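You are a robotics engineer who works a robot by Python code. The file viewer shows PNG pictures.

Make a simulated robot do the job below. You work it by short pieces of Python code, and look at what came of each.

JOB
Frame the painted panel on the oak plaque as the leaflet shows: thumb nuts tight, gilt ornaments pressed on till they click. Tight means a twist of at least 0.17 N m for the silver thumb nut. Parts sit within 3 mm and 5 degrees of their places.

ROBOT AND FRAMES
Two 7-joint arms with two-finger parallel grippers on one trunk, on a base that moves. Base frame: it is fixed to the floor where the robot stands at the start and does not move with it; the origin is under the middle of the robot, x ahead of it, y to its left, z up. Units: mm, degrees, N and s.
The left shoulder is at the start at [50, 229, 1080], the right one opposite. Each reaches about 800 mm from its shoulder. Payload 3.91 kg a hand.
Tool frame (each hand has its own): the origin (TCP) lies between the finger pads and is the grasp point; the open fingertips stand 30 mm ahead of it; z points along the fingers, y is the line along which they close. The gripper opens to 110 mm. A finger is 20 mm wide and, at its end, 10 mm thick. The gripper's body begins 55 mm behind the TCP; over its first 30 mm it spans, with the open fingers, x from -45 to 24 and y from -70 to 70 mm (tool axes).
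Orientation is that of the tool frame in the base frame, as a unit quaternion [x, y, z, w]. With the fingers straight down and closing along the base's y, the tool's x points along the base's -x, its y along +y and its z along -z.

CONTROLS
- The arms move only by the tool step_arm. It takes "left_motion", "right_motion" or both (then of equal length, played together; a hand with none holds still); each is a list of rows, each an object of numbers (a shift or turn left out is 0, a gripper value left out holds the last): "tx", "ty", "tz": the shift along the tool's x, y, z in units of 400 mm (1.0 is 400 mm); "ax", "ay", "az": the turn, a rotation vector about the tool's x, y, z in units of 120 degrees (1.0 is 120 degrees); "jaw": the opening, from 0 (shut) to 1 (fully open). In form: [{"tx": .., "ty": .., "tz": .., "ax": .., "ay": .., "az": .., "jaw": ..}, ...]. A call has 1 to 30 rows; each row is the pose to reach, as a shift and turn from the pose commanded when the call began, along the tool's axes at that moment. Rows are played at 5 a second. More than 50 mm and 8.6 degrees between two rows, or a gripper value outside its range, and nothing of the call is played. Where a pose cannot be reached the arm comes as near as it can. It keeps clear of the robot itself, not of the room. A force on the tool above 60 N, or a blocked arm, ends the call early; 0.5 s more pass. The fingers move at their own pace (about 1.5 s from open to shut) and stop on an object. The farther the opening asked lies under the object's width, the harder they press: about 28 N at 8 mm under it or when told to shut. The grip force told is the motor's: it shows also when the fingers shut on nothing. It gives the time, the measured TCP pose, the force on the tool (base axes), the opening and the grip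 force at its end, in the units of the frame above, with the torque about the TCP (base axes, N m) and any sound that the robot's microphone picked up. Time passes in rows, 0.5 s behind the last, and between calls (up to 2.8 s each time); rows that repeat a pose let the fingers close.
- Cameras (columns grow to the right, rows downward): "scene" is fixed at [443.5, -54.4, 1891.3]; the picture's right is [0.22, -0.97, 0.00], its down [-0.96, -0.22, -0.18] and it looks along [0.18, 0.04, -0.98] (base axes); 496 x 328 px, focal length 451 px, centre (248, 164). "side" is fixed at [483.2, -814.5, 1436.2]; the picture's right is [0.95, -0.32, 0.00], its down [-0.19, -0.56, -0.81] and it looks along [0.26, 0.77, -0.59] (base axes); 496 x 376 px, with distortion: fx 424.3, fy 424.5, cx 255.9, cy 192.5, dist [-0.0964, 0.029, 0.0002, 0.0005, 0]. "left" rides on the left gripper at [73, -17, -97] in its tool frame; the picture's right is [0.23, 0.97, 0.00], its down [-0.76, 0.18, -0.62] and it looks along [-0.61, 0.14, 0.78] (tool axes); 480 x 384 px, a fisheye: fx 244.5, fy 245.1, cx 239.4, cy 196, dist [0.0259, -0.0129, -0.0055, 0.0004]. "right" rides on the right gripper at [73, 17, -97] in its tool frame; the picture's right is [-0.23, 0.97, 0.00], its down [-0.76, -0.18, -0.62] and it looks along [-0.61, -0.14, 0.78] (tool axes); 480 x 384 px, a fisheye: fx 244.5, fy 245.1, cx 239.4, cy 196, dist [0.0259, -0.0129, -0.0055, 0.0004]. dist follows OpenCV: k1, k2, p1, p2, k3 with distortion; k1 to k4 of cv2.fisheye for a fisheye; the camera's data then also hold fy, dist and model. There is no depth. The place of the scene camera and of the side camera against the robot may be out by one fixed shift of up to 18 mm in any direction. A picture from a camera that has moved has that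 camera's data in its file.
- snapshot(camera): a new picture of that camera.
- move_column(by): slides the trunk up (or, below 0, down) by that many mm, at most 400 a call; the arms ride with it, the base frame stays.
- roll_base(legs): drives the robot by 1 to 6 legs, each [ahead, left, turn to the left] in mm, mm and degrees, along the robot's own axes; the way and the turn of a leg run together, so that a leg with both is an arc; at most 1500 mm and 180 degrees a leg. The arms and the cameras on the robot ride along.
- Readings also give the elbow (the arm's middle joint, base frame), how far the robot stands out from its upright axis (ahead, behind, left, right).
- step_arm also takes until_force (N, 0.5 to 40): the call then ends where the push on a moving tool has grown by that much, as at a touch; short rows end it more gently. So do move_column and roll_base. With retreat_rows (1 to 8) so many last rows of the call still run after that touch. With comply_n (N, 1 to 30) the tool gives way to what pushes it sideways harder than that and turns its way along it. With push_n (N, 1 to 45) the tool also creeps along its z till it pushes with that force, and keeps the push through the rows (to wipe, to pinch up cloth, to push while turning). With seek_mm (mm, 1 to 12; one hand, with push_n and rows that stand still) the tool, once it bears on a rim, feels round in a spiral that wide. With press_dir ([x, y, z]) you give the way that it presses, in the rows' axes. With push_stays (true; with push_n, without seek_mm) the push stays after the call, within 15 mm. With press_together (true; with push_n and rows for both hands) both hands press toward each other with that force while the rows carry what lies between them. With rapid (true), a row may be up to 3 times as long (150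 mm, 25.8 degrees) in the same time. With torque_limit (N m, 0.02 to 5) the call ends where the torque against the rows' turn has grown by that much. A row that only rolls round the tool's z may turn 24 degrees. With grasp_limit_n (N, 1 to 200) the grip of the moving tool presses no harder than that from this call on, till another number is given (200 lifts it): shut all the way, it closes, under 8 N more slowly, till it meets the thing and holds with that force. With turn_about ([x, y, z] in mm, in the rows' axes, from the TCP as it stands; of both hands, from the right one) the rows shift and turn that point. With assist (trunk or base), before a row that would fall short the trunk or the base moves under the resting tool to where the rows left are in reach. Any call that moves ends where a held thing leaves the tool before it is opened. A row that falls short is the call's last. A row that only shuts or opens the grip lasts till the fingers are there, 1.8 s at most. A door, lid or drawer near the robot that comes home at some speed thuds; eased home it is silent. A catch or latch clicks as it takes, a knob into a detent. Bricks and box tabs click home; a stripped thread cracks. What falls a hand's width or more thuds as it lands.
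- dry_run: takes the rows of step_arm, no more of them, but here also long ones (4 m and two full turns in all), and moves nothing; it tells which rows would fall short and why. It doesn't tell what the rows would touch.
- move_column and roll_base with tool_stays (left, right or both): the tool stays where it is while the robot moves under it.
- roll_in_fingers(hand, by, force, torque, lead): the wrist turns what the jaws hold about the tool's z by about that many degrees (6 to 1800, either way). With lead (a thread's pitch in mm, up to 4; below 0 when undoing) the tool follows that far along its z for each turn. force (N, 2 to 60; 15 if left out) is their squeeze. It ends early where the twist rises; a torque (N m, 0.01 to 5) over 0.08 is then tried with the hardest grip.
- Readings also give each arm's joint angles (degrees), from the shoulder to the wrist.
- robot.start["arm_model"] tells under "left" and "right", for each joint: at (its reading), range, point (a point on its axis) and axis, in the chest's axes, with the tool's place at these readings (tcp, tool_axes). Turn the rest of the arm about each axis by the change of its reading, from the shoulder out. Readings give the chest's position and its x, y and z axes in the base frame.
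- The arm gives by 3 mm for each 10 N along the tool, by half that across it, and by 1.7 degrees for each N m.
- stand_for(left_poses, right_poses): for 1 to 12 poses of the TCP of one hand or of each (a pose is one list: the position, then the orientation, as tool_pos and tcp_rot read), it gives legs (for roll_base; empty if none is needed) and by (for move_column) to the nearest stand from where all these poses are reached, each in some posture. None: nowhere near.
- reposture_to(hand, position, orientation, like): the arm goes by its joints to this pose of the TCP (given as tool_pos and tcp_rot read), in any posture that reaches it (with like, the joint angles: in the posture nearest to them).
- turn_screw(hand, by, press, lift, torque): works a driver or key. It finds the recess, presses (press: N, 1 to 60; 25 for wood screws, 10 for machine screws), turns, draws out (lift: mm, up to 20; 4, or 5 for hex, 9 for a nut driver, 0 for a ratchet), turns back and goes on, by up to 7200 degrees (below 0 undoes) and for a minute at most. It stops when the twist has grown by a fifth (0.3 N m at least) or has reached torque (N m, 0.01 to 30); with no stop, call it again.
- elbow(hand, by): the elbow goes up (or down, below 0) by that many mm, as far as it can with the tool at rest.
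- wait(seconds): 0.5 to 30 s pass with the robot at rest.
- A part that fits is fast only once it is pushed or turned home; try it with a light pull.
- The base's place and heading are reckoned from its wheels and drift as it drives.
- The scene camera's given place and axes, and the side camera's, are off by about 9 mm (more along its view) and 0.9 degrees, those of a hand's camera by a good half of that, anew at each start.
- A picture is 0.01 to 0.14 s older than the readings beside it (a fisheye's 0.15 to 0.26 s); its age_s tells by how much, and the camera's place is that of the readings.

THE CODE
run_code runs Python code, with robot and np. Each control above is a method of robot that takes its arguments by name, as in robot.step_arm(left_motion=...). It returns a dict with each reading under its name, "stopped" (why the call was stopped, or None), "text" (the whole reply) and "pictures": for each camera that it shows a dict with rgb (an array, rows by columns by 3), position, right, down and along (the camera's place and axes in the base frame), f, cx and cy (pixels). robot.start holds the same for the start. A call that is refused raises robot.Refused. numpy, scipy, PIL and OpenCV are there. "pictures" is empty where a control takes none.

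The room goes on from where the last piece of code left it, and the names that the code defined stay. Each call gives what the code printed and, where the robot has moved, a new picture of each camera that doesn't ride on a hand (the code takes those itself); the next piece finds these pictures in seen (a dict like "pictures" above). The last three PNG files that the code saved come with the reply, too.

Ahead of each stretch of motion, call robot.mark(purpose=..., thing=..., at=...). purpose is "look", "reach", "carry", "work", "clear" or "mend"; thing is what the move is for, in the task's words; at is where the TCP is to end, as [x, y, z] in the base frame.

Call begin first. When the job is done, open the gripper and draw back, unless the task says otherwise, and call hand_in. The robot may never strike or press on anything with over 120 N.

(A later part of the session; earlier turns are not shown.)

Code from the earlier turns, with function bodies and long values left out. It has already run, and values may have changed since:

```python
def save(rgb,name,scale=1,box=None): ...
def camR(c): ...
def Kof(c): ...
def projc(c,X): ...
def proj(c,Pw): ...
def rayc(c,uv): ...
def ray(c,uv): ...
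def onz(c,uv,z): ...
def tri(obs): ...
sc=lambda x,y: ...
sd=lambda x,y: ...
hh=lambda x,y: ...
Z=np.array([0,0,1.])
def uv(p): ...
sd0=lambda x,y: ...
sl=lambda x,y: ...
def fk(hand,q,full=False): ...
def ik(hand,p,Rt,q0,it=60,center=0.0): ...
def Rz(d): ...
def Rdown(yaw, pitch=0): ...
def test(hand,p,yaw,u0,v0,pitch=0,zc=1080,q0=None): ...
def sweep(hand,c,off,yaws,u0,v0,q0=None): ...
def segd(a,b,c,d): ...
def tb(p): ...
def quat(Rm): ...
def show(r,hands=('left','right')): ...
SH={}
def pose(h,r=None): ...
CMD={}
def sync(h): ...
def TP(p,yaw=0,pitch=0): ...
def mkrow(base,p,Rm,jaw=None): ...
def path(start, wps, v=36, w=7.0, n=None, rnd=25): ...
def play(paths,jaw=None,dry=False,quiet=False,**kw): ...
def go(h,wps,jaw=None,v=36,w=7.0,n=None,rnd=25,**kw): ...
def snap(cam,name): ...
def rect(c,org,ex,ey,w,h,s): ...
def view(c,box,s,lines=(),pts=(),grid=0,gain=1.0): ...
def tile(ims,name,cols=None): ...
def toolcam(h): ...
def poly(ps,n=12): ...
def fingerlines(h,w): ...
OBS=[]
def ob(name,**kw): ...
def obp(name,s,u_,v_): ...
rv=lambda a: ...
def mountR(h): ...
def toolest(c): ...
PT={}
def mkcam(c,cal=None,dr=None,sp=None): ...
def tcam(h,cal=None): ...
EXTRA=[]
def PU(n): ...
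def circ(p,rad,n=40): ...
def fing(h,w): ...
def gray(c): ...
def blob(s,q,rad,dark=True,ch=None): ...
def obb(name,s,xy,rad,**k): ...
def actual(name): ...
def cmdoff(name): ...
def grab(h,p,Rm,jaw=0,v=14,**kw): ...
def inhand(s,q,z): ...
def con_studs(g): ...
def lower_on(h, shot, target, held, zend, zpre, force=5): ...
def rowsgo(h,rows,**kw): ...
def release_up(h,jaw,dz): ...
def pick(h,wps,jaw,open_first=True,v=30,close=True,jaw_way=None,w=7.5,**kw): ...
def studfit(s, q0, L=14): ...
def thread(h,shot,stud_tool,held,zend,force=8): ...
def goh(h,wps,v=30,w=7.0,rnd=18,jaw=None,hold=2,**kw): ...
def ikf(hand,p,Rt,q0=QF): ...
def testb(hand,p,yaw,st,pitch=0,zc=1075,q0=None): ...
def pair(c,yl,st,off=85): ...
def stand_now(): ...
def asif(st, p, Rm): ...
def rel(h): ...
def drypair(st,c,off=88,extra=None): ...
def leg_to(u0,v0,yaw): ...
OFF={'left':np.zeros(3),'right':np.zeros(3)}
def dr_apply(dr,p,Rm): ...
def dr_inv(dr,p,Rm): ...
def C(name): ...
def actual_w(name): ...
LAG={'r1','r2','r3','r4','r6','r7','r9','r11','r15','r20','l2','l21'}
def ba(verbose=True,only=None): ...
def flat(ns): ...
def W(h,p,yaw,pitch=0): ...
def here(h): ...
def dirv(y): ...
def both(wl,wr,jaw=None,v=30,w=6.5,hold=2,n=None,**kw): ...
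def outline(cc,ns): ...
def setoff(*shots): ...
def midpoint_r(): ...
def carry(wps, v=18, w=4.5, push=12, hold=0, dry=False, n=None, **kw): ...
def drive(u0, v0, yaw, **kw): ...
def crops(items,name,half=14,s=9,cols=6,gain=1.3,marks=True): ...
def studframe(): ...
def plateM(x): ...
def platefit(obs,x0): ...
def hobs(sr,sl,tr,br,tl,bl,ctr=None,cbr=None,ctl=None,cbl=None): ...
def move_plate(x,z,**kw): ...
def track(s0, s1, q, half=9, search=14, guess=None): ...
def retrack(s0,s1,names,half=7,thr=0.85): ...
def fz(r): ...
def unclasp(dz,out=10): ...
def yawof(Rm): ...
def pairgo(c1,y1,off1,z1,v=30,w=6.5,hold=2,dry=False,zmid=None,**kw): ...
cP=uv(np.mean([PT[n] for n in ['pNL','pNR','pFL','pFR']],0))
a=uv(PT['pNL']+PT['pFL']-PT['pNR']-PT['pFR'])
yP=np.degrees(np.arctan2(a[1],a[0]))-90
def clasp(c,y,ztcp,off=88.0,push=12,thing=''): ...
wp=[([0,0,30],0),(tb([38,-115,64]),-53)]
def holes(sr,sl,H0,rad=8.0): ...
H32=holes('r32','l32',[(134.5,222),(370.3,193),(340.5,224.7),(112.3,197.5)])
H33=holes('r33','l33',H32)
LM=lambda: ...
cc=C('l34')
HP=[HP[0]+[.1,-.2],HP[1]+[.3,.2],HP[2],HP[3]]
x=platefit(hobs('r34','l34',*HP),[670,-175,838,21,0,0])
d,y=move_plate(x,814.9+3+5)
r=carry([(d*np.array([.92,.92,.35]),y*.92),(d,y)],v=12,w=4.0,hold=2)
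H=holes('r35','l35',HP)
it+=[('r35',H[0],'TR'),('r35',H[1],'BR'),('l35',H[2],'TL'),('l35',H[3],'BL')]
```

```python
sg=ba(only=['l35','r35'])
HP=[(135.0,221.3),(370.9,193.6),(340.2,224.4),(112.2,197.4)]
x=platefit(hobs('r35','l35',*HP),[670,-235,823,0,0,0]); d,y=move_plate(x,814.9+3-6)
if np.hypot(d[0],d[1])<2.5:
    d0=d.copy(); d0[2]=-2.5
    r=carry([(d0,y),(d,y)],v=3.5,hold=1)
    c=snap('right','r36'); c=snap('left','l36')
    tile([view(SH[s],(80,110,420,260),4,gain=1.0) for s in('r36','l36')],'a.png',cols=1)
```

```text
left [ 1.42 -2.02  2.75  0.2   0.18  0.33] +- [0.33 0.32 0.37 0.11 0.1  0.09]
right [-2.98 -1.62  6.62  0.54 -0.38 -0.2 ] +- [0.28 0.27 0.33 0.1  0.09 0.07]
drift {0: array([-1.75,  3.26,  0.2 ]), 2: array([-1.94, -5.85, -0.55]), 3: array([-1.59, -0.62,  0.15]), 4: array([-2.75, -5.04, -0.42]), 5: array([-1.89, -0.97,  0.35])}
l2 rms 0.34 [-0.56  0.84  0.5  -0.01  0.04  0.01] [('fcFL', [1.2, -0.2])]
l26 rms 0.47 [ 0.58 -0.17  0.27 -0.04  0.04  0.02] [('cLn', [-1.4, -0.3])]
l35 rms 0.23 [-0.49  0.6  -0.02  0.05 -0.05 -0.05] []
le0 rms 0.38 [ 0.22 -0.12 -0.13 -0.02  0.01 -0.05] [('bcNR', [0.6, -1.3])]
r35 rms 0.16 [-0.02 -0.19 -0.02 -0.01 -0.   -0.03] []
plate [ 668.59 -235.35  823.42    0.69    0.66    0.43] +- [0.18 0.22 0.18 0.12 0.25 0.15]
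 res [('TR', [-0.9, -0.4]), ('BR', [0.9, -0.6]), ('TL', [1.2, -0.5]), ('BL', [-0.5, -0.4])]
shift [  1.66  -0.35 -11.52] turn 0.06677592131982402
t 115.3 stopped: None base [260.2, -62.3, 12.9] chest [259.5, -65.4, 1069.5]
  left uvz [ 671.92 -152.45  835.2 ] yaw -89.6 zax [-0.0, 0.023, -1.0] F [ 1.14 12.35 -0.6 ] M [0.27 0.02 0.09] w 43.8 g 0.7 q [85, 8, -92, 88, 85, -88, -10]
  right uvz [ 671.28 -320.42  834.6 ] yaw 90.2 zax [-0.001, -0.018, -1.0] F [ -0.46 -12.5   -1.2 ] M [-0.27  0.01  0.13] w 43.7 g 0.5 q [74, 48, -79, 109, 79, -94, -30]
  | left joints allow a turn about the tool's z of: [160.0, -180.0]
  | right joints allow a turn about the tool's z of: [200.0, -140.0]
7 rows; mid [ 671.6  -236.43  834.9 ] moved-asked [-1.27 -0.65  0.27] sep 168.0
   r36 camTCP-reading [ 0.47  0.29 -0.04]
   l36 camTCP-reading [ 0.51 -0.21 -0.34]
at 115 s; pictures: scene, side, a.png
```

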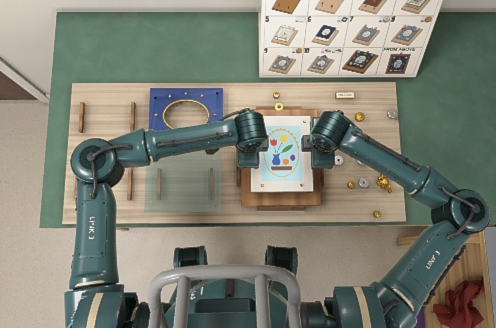

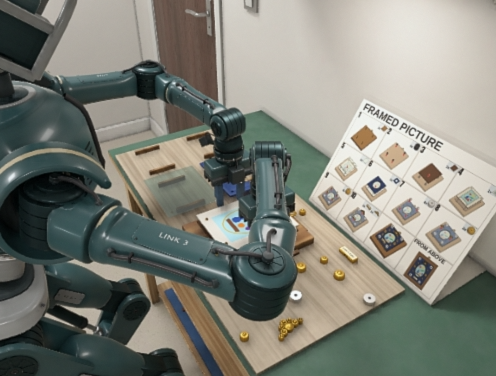

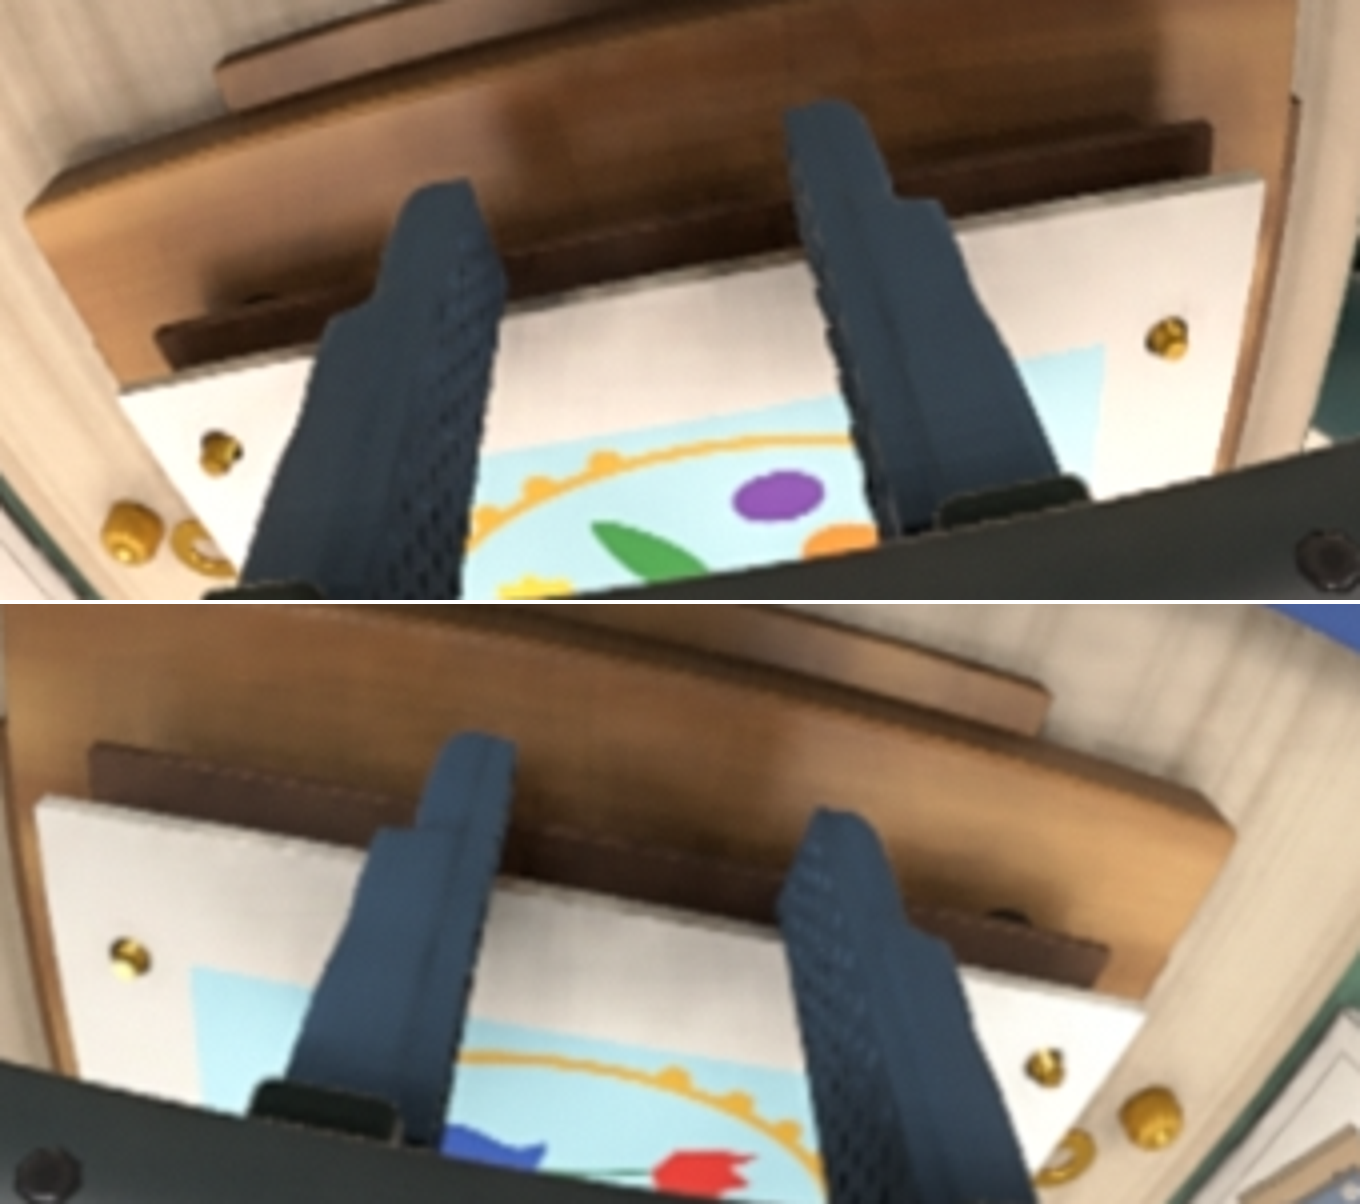

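```python
r=carry([([0,0,-10.7],0)],v=4,hold=0)
assert fz(r)<6
robot.mark(purpose='clear',thing='painted panel',at=(CMD['right'][0]+45*Z).tolist())
def unclasp(dz,out=10):
    wps={}
    for h in('left','right'):
        p,Rm=CMD[h]; o=Rm[:,0].copy(); o[2]=0
        wps[h]=[(p+o*k,Rm) for k in(2,3.5,5,7,out)]+path((p+o*out,Rm),[(p+o*(out+2)+dz*Z,Rm)],v=22)
    r=play(wps)
    for h in('left','right'): CMD[h]=(pose(h)[0],CMD[h][1]); OFF[h]=np.zeros(3)
    return r
r=unclasp(45)
c=snap('right','r37'); c=snap('left','l37')
tile([view(SH[s],(0,40,480,270),3,gain=1.0) for s in('r37','l37')],'a.png',cols=1)
for st in [(235,-125,0),(215,-20,0),(220,0,-10),(240,0,-10),(245,30,-15)]:
    pair([603,6,797],-180,st);pair([776,5,797],-180,st); pair([670,-235,845],-90,st); print()
```

```text
t 116.6 stopped: None base [260.1, -62.2, 12.9] chest [258.9, -65.4, 1069.6]
  left uvz [ 672.19 -151.28  826.7 ] yaw -89.8 zax [0.002, 0.02, -1.0] F [-0.17 14.7   6.5 ] M [ 0.25  0.05 -0.01] w 43.8 g 0.6 q [84, 8, -93, 87, 84, -87, -11]
  right uvz [ 671.19 -320.81  823.9 ] yaw 90.2 zax [-0.002, -0.017, -1.0] F [ -0.44 -13.33   0.1 ] M [-0.28 -0.06  0.06] w 43.7 g 0.7 q [73, 48, -79, 109, 78, -93, -30]
  | left joints allow a turn about the tool's z of: [160.0, -180.0]
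  | right joints allow a turn about the tool's z of: [200.0, -140.0]
5 rows; mid [ 671.69 -236.04  825.3 ] moved-asked [0.09 0.39 1.1 ] sep 169.6
Traceback (most recent call last):
  File "code57", line 3, in <module>
    assert fz(r)<6
           ^^^^^^^
AssertionError
at 117 s; pictures: scene, side
```

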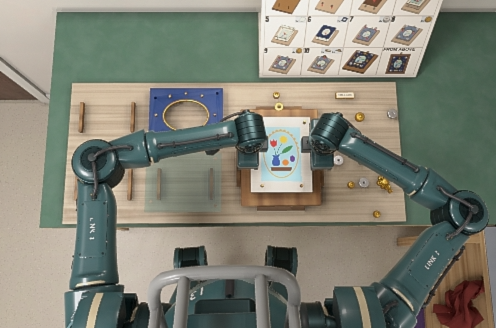

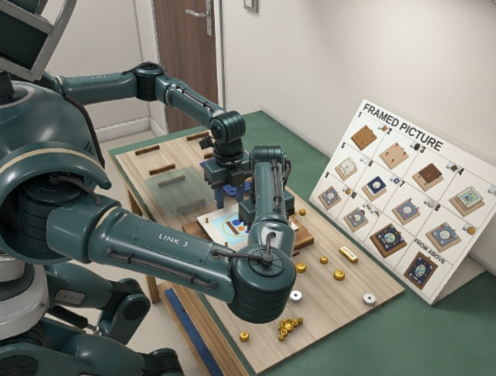

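```python
c=snap('right','r36b'); c=snap('left','l36b')
robot.mark(purpose='clear',thing='painted panel',at=(CMD['right'][0]+45*Z).tolist())
def unclasp(dz,out=10,up=0):
    wps={}
    for h in('left','right'):
        p,Rm=CMD[h]; o=Rm[:,0].copy(); o[2]=0; p=p+up*Z
        wps[h]=[(p+o*k,Rm) for k in(2,3.5,5,7,out)]+path((p+o*out,Rm),[(p+o*(out+2)+dz*Z,Rm)],v=22)
    r=play(wps)
    for h in('left','right'): CMD[h]=(pose(h)[0],CMD[h][1]); OFF[h]=np.zeros(3)
    return r
r=unclasp(42,up=1.0)
c=snap('right','r37'); c=snap('left','l37')
tile([view(SH[s],(0,40,480,270),3,gain=1.0) for s in('r37','l37')],'a.png',cols=1)
tile([view(SH[s],(80,110,420,260),4,gain=1.0) for s in('r36b','l36b')],'b.png',cols=1)
for st in [(235,-125,0),(215,-20,0),(220,0,-10),(240,0,-10),(245,30,-15)]:
    pair([603,6,797],-180,st);pair([776,5,797],-180,st); pair([670,-235,845],-90,st); print()
```

```text
r36b camTCP-reading [ 0.16  0.07 -1.05]
   l36b camTCP-reading [ 0.51 -2.61 -0.48]
t 119.0 stopped: None base [260.2, -62.3, 12.9] chest [259.5, -65.4, 1069.5]
  left uvz [ 670.39 -145.13  868.4 ] yaw -89.8 zax [0.003, -0.0, -1.0] F [ 0.7  -0.06  0.3 ] M [0.   0.01 0.01] w 43.7 g 0.1 q [88, 11, -89, 90, 88, -90, -10]
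  right uvz [ 672.61 -327.28  866.2 ] yaw 90.5 zax [0.0, 0.0, -1.0] F [-0.84  0.81  0.5 ] M [0.03 0.01 0.  ] w 43.6 g 0.0 q [77, 50, -76, 110, 83, -97, -32]
  | left joints allow a turn about the tool's z of: [160.0, -180.0]
  | right joints allow a turn about the tool's z of: [200.0, -140.0]
  resync left [-1.74 -5.86 -1.3 ]
  resync right [ 1.36  5.53 -0.7 ]
   r37 camTCP-reading [1.33 0.27 0.7 ]
   l37 camTCP-reading [ 0.92 -1.16 -0.63]
[603, 6, 797] -180 (235, -125, 0) knee 460 L [  80   35  -93  100   81  -83 -115] 0 R [ 81  -9 -99  96  81 -83 107] 0 gap 150
[776, 5, 797] -180 (235, -125, 0) knee 460 L [  79    8  -83   37   79  -85 -152] 0 R [ 79 -12 -92  60  81 -85  72] 0 gap 73
[670, -235, 845] -90 (235, -125, 0) knee 460 L [ 89  10 -96  89  89 -84 -11] 0 R [ 87  48 -94 109  86 -85 -29] 0 gap 170

[603, 6, 797] -180 (215, -20, 0) knee 440 L [  81   16  -94   85   82  -83 -111] 0 R [  84   10 -102  113   79  -81  104] 0 gap 155
[776, 5, 797] -180 (215, -20, 0) knee 440 L [  80  -13  -79   12   74  -80 -155] 19 R [ 81   7 -94  76  83 -83  70] 0 gap 62
[670, -235, 845] -90 (215, -20, 0) knee 440 L [ 86 -11 -93  62  88 -86 -17] 0 R [ 84  60 -89 102  86 -86 -47] 0 gap 170

[603, 6, 797] -180 (220, 0, -10) knee 478 L [  81   28  -95   95   82  -82 -102] 0 R [  84    4 -101  109   80  -81   97] 0 gap 164
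[776, 5, 797] -180 (220, 0, -10) knee 478 L [  79    5  -82   32   78  -85 -143] 0 R [ 80  -3 -93  68  82 -84  62] 0 gap 94
[670, -235, 845] -90 (220, 0, -10) knee 478 L [ 87   0 -94  72  89 -85  -8] 0 R [ 86  46 -92  93  87 -86 -54] 0 gap 170

[603, 6, 797] -180 (240, 0, -10) knee 498 L [ 82  28 -95  99  81 -82 -98] 0 R [  84    4 -102  113   79  -81  101] 0 gap 166
[776, 5, 797] -180 (240, 0, -10) knee 498 L [  79   10  -85   45   81  -84 -136] 0 R [ 81  -1 -95  74  82 -83  67] 0 gap 112
[670, -235, 845] -90 (240, 0, -10) knee 498 L [ 88   1 -95  77  89 -85  -4] 0 R [ 86  49 -92  98  87 -86 -51] 0 gap 170

[603, 6, 797] -180 (245, 30, -15) knee 517 L [ 81  30 -95 101  81 -82 -93] 0 R [  84    5 -102  114   79  -81   96] 0 gap 169
[776, 5, 797] -180 (245, 30, -15) knee 517 L [  79   16  -87   52   82  -84 -129] 0 R [ 81  -3 -95  74  82 -84  63] 0 gap 125
[670, -235, 845] -90 (245, 30, -15) knee 517 L [ 88   2 -95  77  89 -85   0] 0 R [ 86  45 -92  92  87 -86 -58] 0 gap 170
at 119 s; pictures: scene, side, a.png, b.png
```

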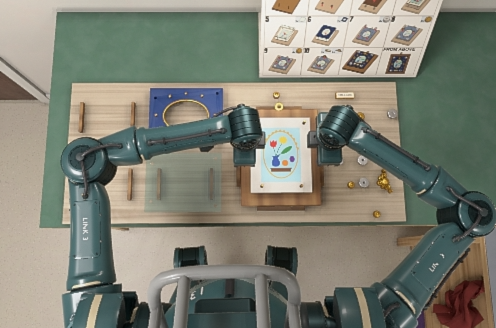

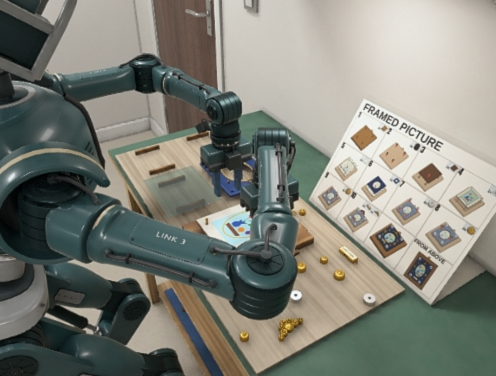

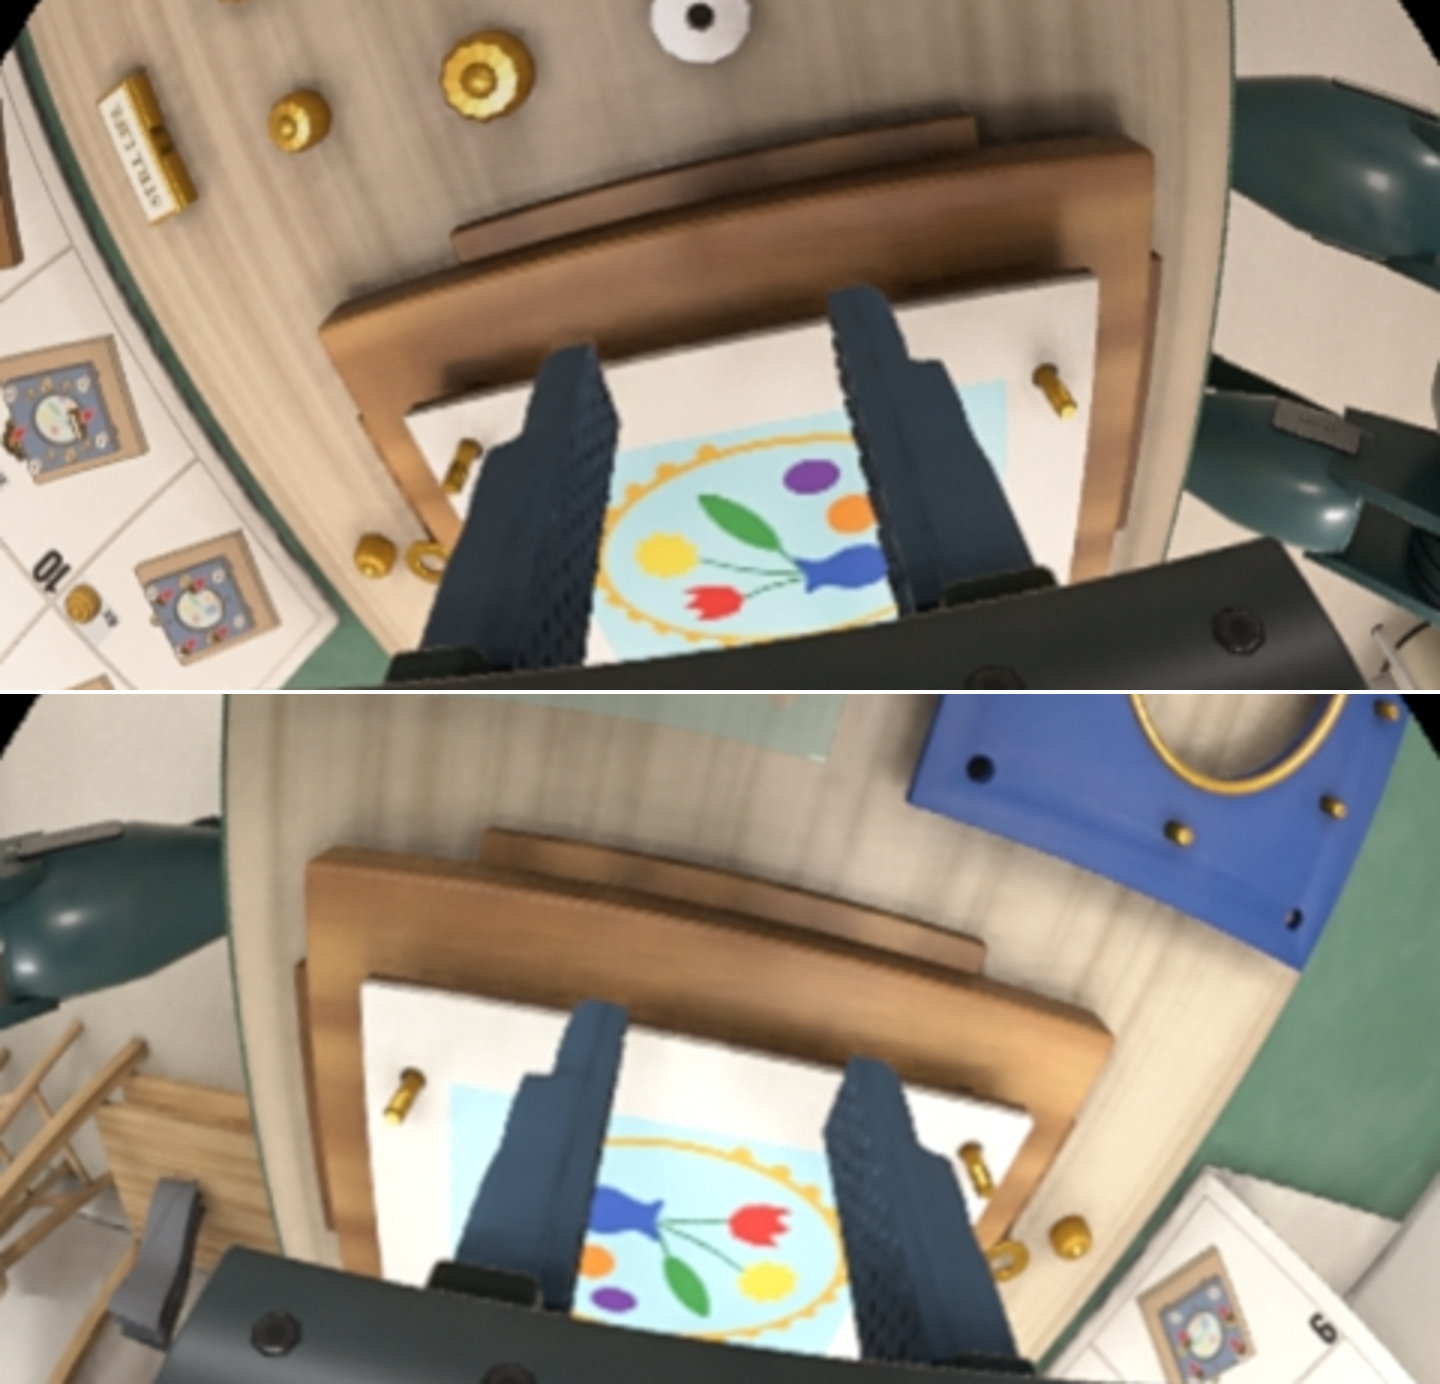

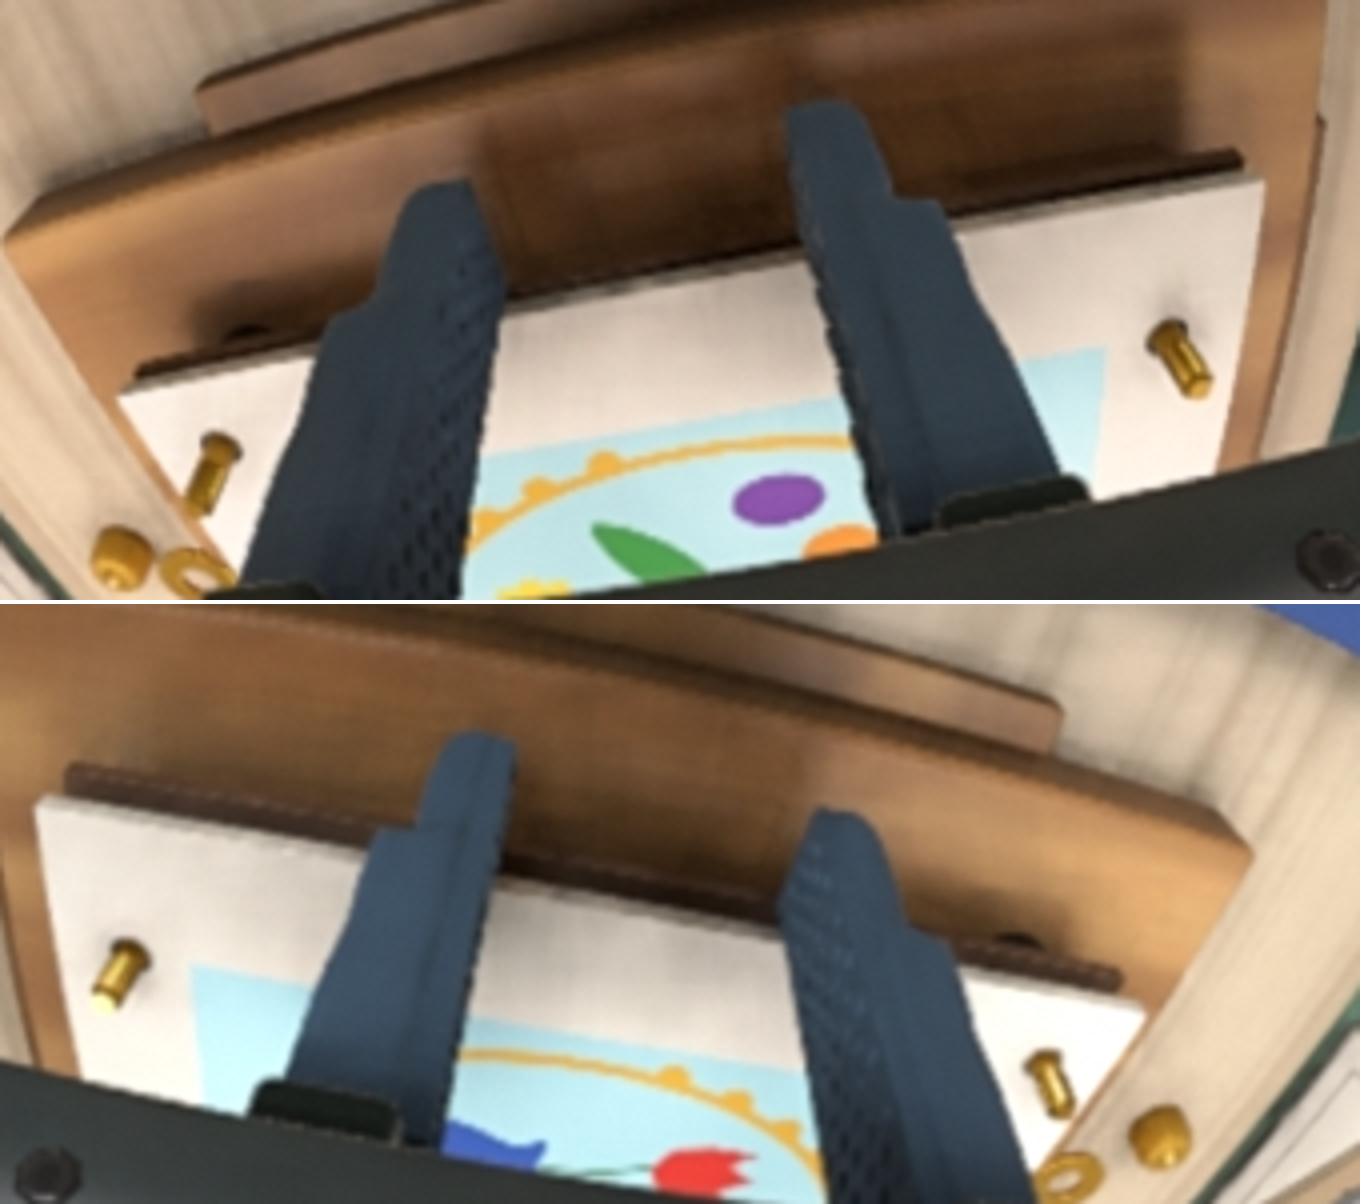

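```python
ob('gcFR',l26=(782,394),l34=(859,443),l27=(861,182)); ob('gcFL',l21=(396,285),l22=(260,346),l23=(220,382),r31=(1162,420)); ob('gcNR',l26=(327,93),l34=(379,162),l27=(250,92),r9=(1349,455),r17=(990,611)); ob('gcNL',l31=(301,436),le0=(835,472))
ob('fcNR',l27=(948,227),l34=(910,495)); ob('fcFR',l27=(1346,419),l34=(1168,689))
for s1 in('r30','r37'): retrack('r27',s1,['cRf','cRn','nB'],thr=.7)
for s1 in('l30','l37'): retrack('l27',s1,['cLn','cLf','fNR','fFR'],thr=.7)
ob('sNRt',r30=(1057,404+120),r37=(1067,409+120)); ob('sNLt',l30=(394,1109-694+120),l37=(395,1114-694+120))
EXTRA.append(flat(['gFR','gcFR','gcFL','gcNR','gcNL'])); LAG|={'r30','l30','r37','l37'}
sg=ba(only=['r30','l30','r37','l37'])
for n in ['gcFR','gcFL','gcNR','gcNL','gFR','gNR','gFL','gNL','fcNR','fcNL','fcFR','fcFL','fNR','fFR','fNL','fFL']: print(n,uv(PT[n]),sg[n])
print('backing'); platefit([('r30','cTR',hh(415,400+120)),('r30','cBR',hh(1082,269+120)),('l30','cBL',hh(372,974-574)),('l30','cTL',hh(1022,1107-574))],[670,-235,794,0,0,0])
print('panel'); platefit([('r37','cTR',hh(404,418+120)),('r37','cBR',hh(1098,277+120)),('l37','cBL',hh(361,984-574)),('l37','cTL',hh(1034,1118-574))],[670,-235,794,0,0,0])
crops([('l22',hh(260,346)),('l23',hh(220,382)),('r31',hh(1162,420)),('r31',hh(1193,336)),('l27',hh(861,182)),('l31',hh(301,436))],'a.png',half=20,s=12,cols=3,gain=1.0)
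```

```text
left [ 1.44 -2.03  2.69  0.2   0.17  0.34] +- [0.32 0.31 0.36 0.11 0.1  0.08]
right [-3.01 -1.57  6.63  0.53 -0.37 -0.19] +- [0.28 0.27 0.33 0.1  0.09 0.07]
drift {0: array([-1.92,  3.14,  0.22]), 2: array([-1.81, -5.78, -0.53]), 3: array([-1.62, -0.74,  0.16]), 4: array([-2.26, -4.8 , -0.35]), 5: array([-1.97, -0.87,  0.33])}
l2 rms 0.35 [-0.58  0.8   0.57  0.    0.04  0.  ] [('fcFL', [1.3, -0.2])]
l26 rms 0.47 [ 0.39 -0.07  0.41 -0.04  0.06 -0.03] [('cLn', [-1.3, -0.1])]
l30 rms 0.22 [ 0.3  -1.29 -2.31 -0.02 -0.04 -0.1 ] []
l37 rms 0.21 [-0.49  1.62 -0.09  0.04 -0.03 -0.01] []
le0 rms 0.42 [ 0.18 -0.18 -0.09 -0.01 -0.01 -0.06] [('bcNR', [0.6, -1.3])]
r30 rms 0.91 [ 1.04 -0.07 -1.96  0.07 -0.1  -0.05] [('cRn', [-0.5, 2.4])]
r34 rms 0.48 [ 0.47 -0.25 -0.5  -0.04 -0.04  0.08] [('cRn', [0.2, -1.4])]
r37 rms 0.9 [-0.49  0.33 -0.2   0.06 -0.02 -0.11] [('cRn', [-0.3, 2.4])]
gcFR [679.42 -87.8  772.56] [0.52 0.51 0.5 ]
gcFL [676.43 100.83 772.42] [0.73 0.7  0.46]
gcNR [530.66 -89.73 772.63] [0.54 0.56 0.47]
gcNL [526.82 100.37 772.63] [0.93 0.89 0.5 ]
gFR [664.11 -73.34 772.59] [0.48 0.48 0.44]
gNR [544.55 -75.02 772.65] [0.51 0.54 0.47]
gFL [649.93  85.72 772.67] [0.71 0.69 0.48]
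gNL [554.8   84.3  772.63] [0.84 0.84 0.45]
fcNR [701.43 -90.76 776.37] [0.5  0.5  0.43]
fcNL [698.98  97.31 776.32] [0.74 0.72 0.43]
fcFR [849.77 -89.23 776.46] [0.78 0.62 0.44]
fcFL [848.23  99.95 776.26] [0.85 0.79 0.43]
fNR [716.12 -76.47 776.53] [0.49 0.48 0.42]
fFR [835.46 -75.2  776.45] [0.67 0.59 0.43]
fNL [725.82  82.9  776.45] [0.69 0.66 0.38]
fFL [821.39  84.23 776.49] [0.8  0.76 0.42]
backing
plate [ 669.62 -235.35  794.15    0.66   -0.11    0.3 ] +- [0.47 0.45 0.55 0.2  0.48 0.39]
 res [('cTR', [-0.6, -0.3]), ('cBR', [0.4, -0.4]), ('cBL', [-0.4, -0.4]), ('cTL', [0.7, -0.3])]
panel
plate [ 669.7  -234.85  798.75    0.87    0.21   -0.03] +- [0.46 0.44 0.52 0.2  0.45 0.37]
 res [('cTR', [0.3, 0.2]), ('cBR', [0.1, -0.0]), ('cBL', [0.3, 0.2]), ('cTL', [-0.1, 0.0])]
at 119 s; pictures: a.png
```

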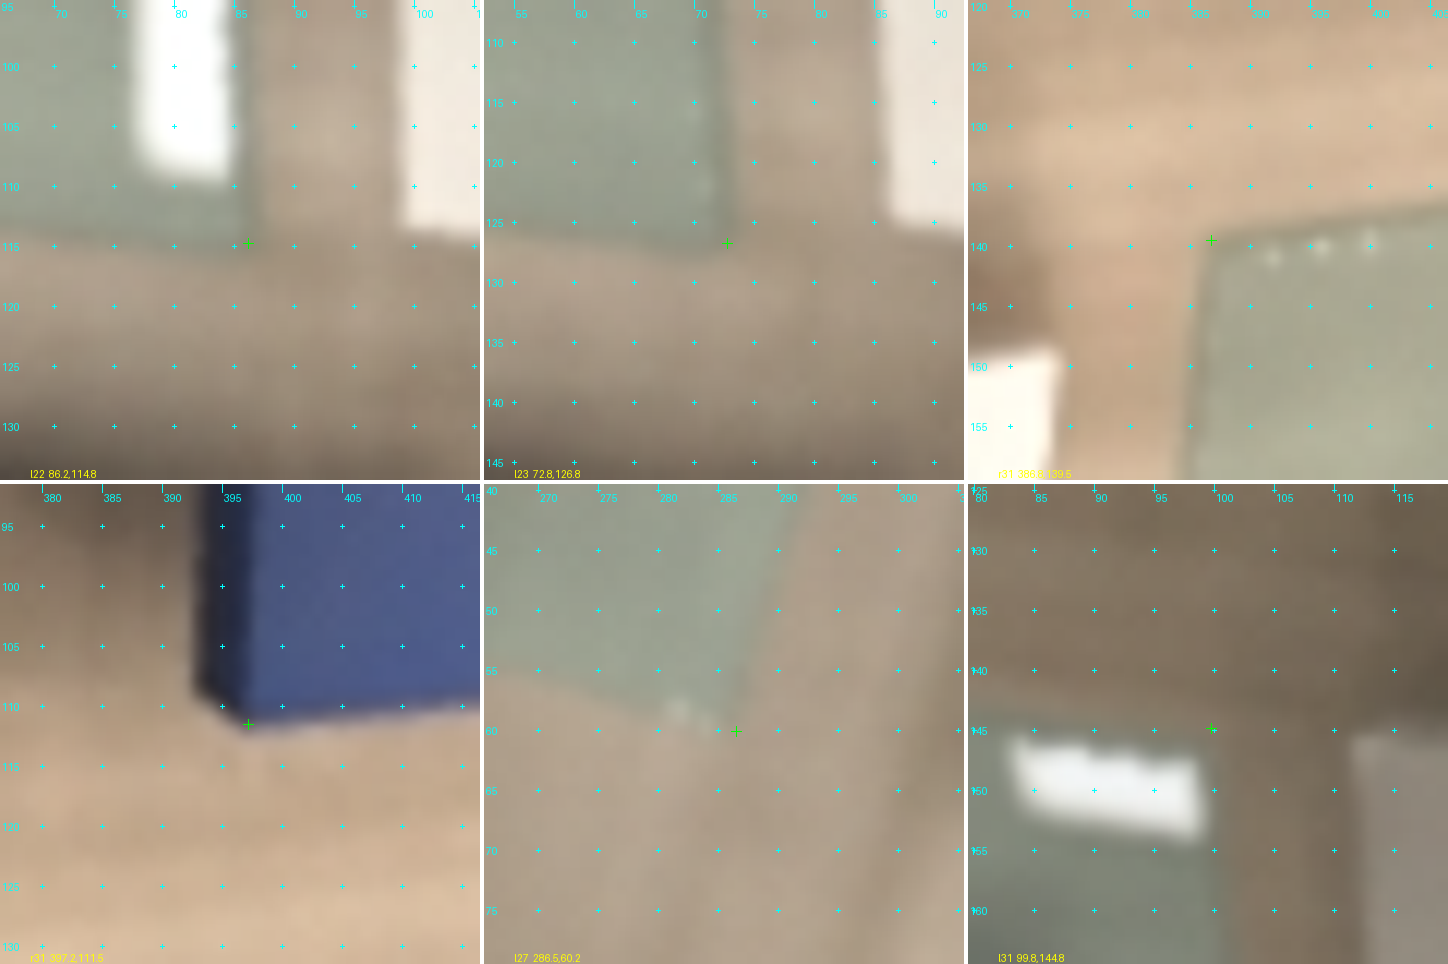

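```python
OBS[:]=[o for o in OBS if o[:2] not in(('cRn','r30'),('cRn','r37'))]; ob('cRn',r30=(968,119+120),r37=(975,117+120)); sg=ba(False)
setoff('l37','r37'); OFF={'left':np.zeros(3),'right':np.zeros(3)}
cG=uv(np.mean([PT[n] for n in ['gNL','gNR','gFL','gFR']],0)); print(cG); yG=0.8
for hgt in (797,): pair([603,6,hgt],-90,(238,-121,0),104); pair([775,5,hgt],-90,(238,-121,0),104)
pair([670,-235,845],0,(238,-121,0),104)
robot.mark(purpose='reach',thing='glass pane',at=tb([603,-98,797]).tolist())
# dry run of the whole way: to the glass, and on to the plaque with the quarter turn
pl=[];pr=[]
for c_,y in [((637,-115,860),-89),((603,6,820),-89),((603,6,797),-89),((603,6,850),-89),((620,-55,865),-67),((637,-115,865),-45),((654,-175,865),-22),((670,-235,860),0.7),((670,-235,828),0.7)]:
    pl.append(W('left',np.array(c_)-104*dirv(y),y)); pr.append(W('right',np.array(c_)+104*dirv(y),y+180))
rr=play({'left':pl,'right':pr},jaw=108,dry=True)
if 'every row' in rr['text']:
    r=pairgo(cG,yG-90,108.5,818,jaw=108)
    c=snap('right','r38'); cc=C('r38')
    view(cc,(0,0,480,300),3,[outline(cc,['gcNL','gcNR','gcFR','gcFL'])],proj(cc,LM()),gain=1.2).save('a.png')
    c=snap('left','l38'); cc=C('l38')
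    view(cc,(0,0,480,300),3,[outline(cc,['gcNL','gcNR','gcFR','gcFL'])],proj(cc,LM()),gain=1.2).save('b.png')
```

```text
left OFF [-0.3  -1.12  0.43] true [ 668.12 -143.81  867.97] yaw -89.44 zax [0.003, 0.0, -1.0]
right OFF [-0.32 -0.19 -0.38] true [ 671.43 -326.86  866.58] yaw 90.74 zax [0.0, -0.0, -1.0]
[603.36   5.42 772.64]
[603, 6, 797] -90 (238, -121, 0) knee 463 L [ 74  60 -90 123  76 -83 -27] 0 R [ 83  12 -99 103  81 -81   2] 0 gap 208
[775, 5, 797] -90 (238, -121, 0) knee 463 L [ 79  39 -89  79  83 -83 -49] 0 R [ 80   1 -90  57  82 -84 -34] 0 gap 208
[670, -235, 845] 0 (238, -121, 0) knee 463 L [ 90  -5 -97  95  90 -83  99] 0 R [  87   25  -93   77   88  -86 -127] 0 gap 157
every row is in reach
t 122.0 stopped: None base [260.2, -62.3, 12.9] chest [259.8, -65.5, 1068.9]
  left uvz [606.75 115.12 818.2 ] yaw -89.9 zax [-0.006, 0.001, -1.0] F [-0.62  0.45 -0.4 ] M [-0.01 -0.01  0.01] w 107.9 g 0.0 q [82, 61, -93, 123, 81, -84, -27]
  right uvz [ 606.95 -101.42  821.  ] yaw 90.4 zax [0.001, -0.004, -1.0] F [-0.29  0.07  0.6 ] M [-0.02  0.   -0.03] w 107.9 g 0.1 q [74, 13, -84, 104, 75, -96, -1]
  | left joints allow a turn about the tool's z of: [140.0, -200.0]
  | right joints allow a turn about the tool's z of: [180.0, -170.0]
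  meas-cmd left [0.79 1.02 0.2 ] [-0.04  0.32 -0.34]
  meas-cmd right [-0.75  1.48  3.  ] [-0.23 -0.11 -0.08]
   r38 camTCP-reading [-0.46  0.57 -1.6 ]
   l38 camTCP-reading [ 0.34 -1.38  0.36]
at 122 s; pictures: scene, side, a.png, b.png
```

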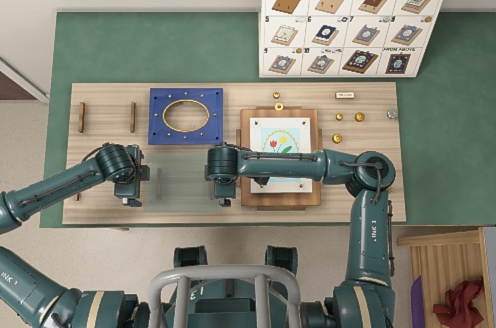

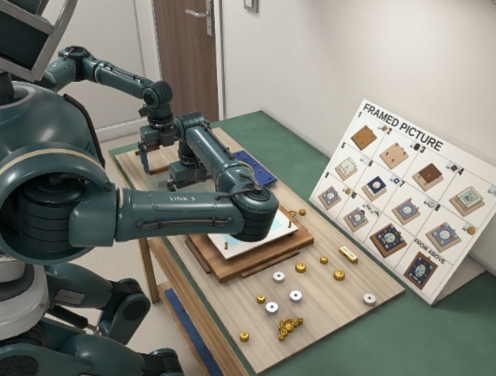

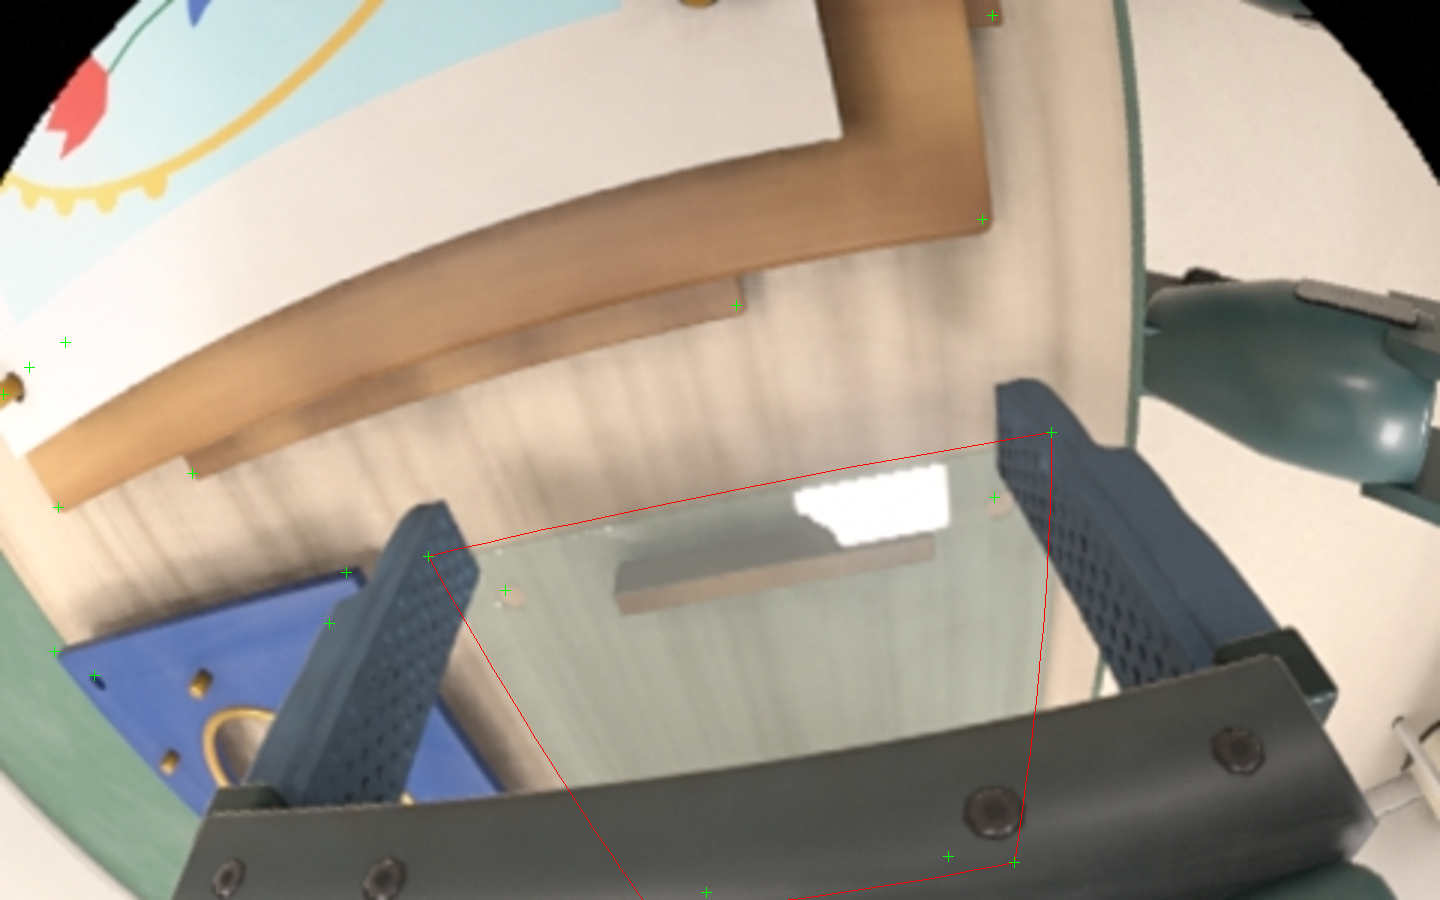

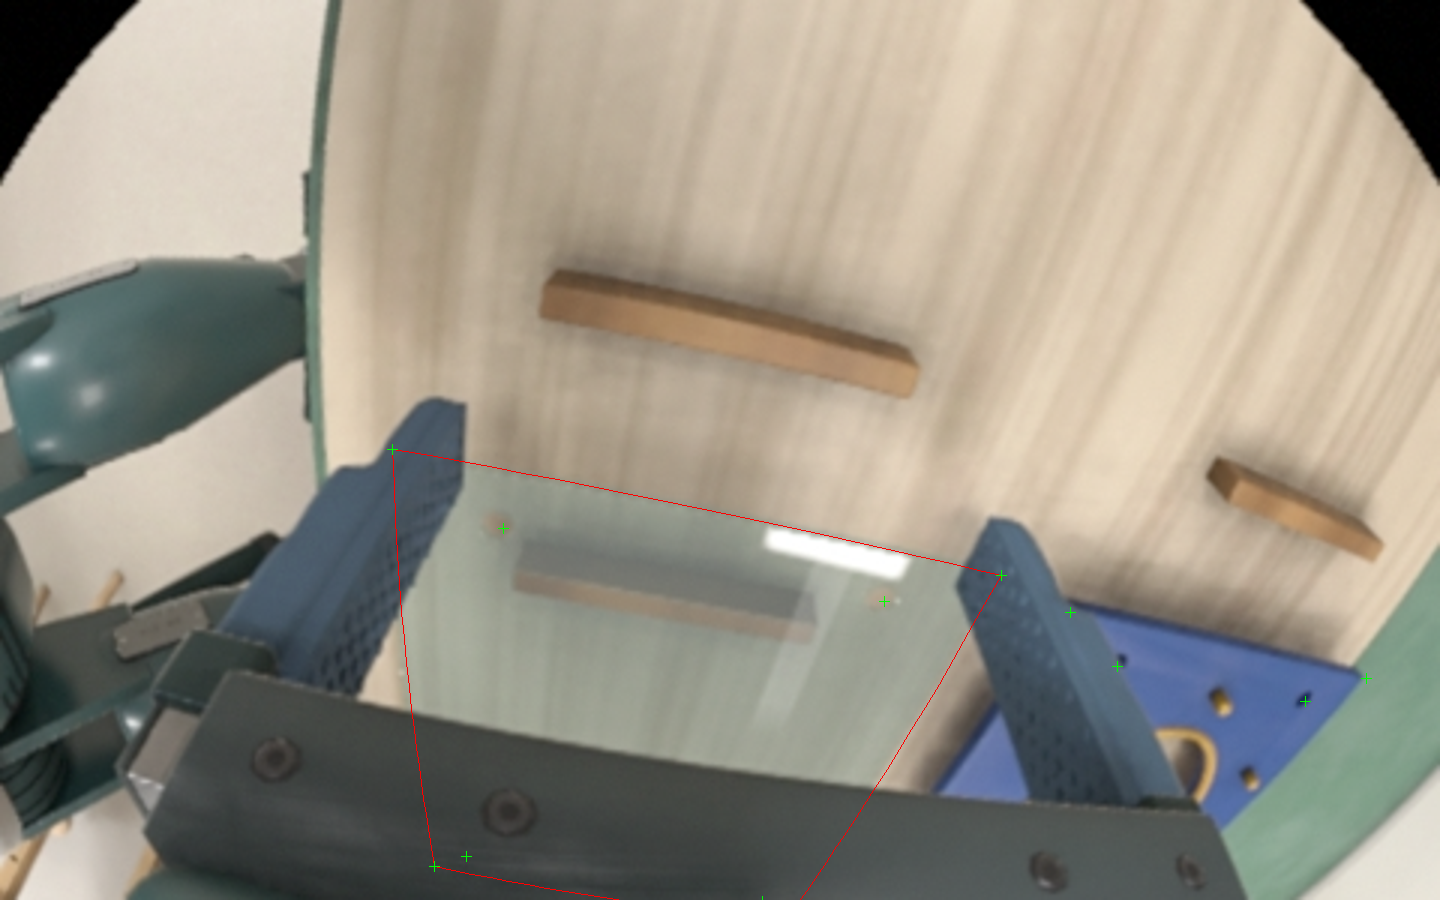

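```python
RG=dict(dark=False,ch=[1,-1,0])
def gblob(s,q,rad):
    c=SH[s]; 
    if 'avg' not in c:
        c['avg']=np.mean([np.asarray(c['rgb'],float)]+[np.asarray(robot.snapshot(camera=c['cam'])['pictures'][c['cam']]['rgb'],float) for _ in range(3)],0); c['rgb']=c['avg'].round().astype(np.uint8)
    return blob(s,q,rad,**RG)
for n,s_,xy in [('gFR','r38',(512,597)),('gNR','r38',(999,507)),('gNL','l38',(497,526)),('gFL','l38',(879,600))]:
    q=gblob(s_,hh(*xy),7.5); print(n,q*3+1.5,xy); obp(n,s_,*((q+hh(*xy))/2))
ob('cLn',r38=(747,312)); ob('cLf',r38=(197,480)); ob('cNl',r38=(1003,25)); ob('fFR',r38=(98,682)); ob('fcFR',r38=(58,657)); ob('fFL',l38=(1304,699)); ob('fcFL',l38=(1363,676))
LAG|={'r38','l38'}
sg=ba(only=['r38','l38']); setoff('l38','r38')
for s in('l38','r38'):
    pw_,Rw=actual_w(s); print(s,[Rw.T@(PT[n]-pw_) for n in (['gNL','gFL'] if s[0]=='l' else ['gNR','gFR'])])
cG=uv(np.mean([PT[n] for n in ['gNL','gNR','gFL','gFR']],0)); print(cG)
a=uv(PT['gNL']+PT['gFL']-PT['gNR']-PT['gFR']); yG=np.degrees(np.arctan2(a[1],a[0]))-90; print(yG)
r=clasp(cG,yG-90,cG[2]+23.7,off=107.8,thing='glass pane')
c=snap('right','r39'); c=snap('left','l39')
tile([view(SH[s],(80,110,420,260),4,gain=1.0) for s in('r39','l39')],'a.png',cols=1)
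```

```text
gFR [512.57 596.35] (512, 597)
gNR [1000.28  504.3 ] (999, 507)
gNL [497.35 524.3 ] (497, 526)
gFL [880.19 597.62] (879, 600)
left [ 1.46 -2.09  2.62  0.19  0.15  0.35] +- [0.32 0.3  0.36 0.11 0.09 0.08]
right [-2.97 -1.64  6.63  0.54 -0.39 -0.19] +- [0.28 0.26 0.33 0.1  0.09 0.07]
drift {0: array([-1.99,  3.06,  0.21]), 2: array([-1.84, -5.7 , -0.51]), 3: array([-1.57, -0.73,  0.16]), 4: array([-2.27, -4.74, -0.33]), 5: array([-1.78, -0.93,  0.33])}
l2 rms 0.35 [-0.63  0.88  0.61 -0.01  0.04 -0.  ] [('fcFL', [1.2, -0.2])]
l26 rms 0.49 [ 0.36 -0.07  0.37 -0.03  0.06 -0.03] [('cLn', [-1.5, -0.2])]
l38 rms 0.16 [ 1.12  0.05  0.32  0.02 -0.06  0.01] []
le0 rms 0.42 [ 0.18 -0.16 -0.07 -0.01 -0.01 -0.05] [('bcNR', [0.6, -1.3])]
r38 rms 0.24 [ 1.63 -1.43 -0.75 -0.02  0.05  0.02] []
left OFF [-2.11 -0.09 -0.75] true [604.14 113.92 818.75] yaw -89.5 zax [-0.004, 0.0, -1.0]
right OFF [-0.2  -0.01 -1.44] true [ 605.23 -103.14  819.44] yaw 90.74 zax [-0.001, -0.005, -1.0]
l38 [array([-29.02, -49.64,  46.27]), array([-28.57,  45.65,  45.8 ])]
r38 [array([-29.17,  60.2 ,  46.6 ]), array([-29.27, -59.3 ,  46.64])]
[603.28   5.48 772.7 ]
0.778306656208315
t 123.6 stopped: None base [260.2, -62.3, 12.9] chest [259.8, -65.4, 1068.9]
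  left uvz [604.48 113.69 795.1 ] yaw -89.9 zax [-0.005, 0.003, -1.0] F [ 0.11 -0.43  0.3 ] M [-0.   -0.01 -0.02] w 107.9 g 0.0 q [79, 60, -94, 123, 78, -82, -27]
  right uvz [ 606.78 -102.2   795.7 ] yaw 90.4 zax [0.001, -0.004, -1.0] F [-0.54  0.33 -0.4 ] M [-0.02  0.02 -0.01] w 107.9 g 0.1 q [72, 13, -86, 103, 72, -94, -2]
  | left joints allow a turn about the tool's z of: [140.0, -200.0]
  | right joints allow a turn about the tool's z of: [180.0, -170.0]
  meas-cmd left [ 0.84  0.23 -0.55] [ 0.12  0.34 -0.32]
  meas-cmd right [-0.45 -0.14  0.73] [-0.23 -0.11 -0.07]
t 125.0 stopped: None base [260.2, -62.3, 12.9] chest [259.6, -65.5, 1068.9]
  left uvz [604.73 110.25 796.2 ] yaw -89.7 zax [-0.004, 0.015, -1.0] F [-0.05 11.6   1.7 ] M [ 0.21 -0.04 -0.05] w 107.9 g 0.4 q [79, 60, -94, 123, 78, -82, -26]
  right uvz [607.94 -98.87 796.9 ] yaw 90.4 zax [0.001, -0.017, -1.0] F [ 1.48 -9.35  1.6 ] M [-0.18  0.02 -0.07] w 107.9 g 0.1 q [72, 12, -86, 102, 73, -94, -2]
  | left joints allow a turn about the tool's z of: [140.0, -200.0]
  | right joints allow a turn about the tool's z of: [180.0, -170.0]
   r39 camTCP-reading [ 0.1   1.76 -1.72]
   l39 camTCP-reading [ 0.38 -1.32  1.07]
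at 125 s; pictures: scene, side, a.png
```

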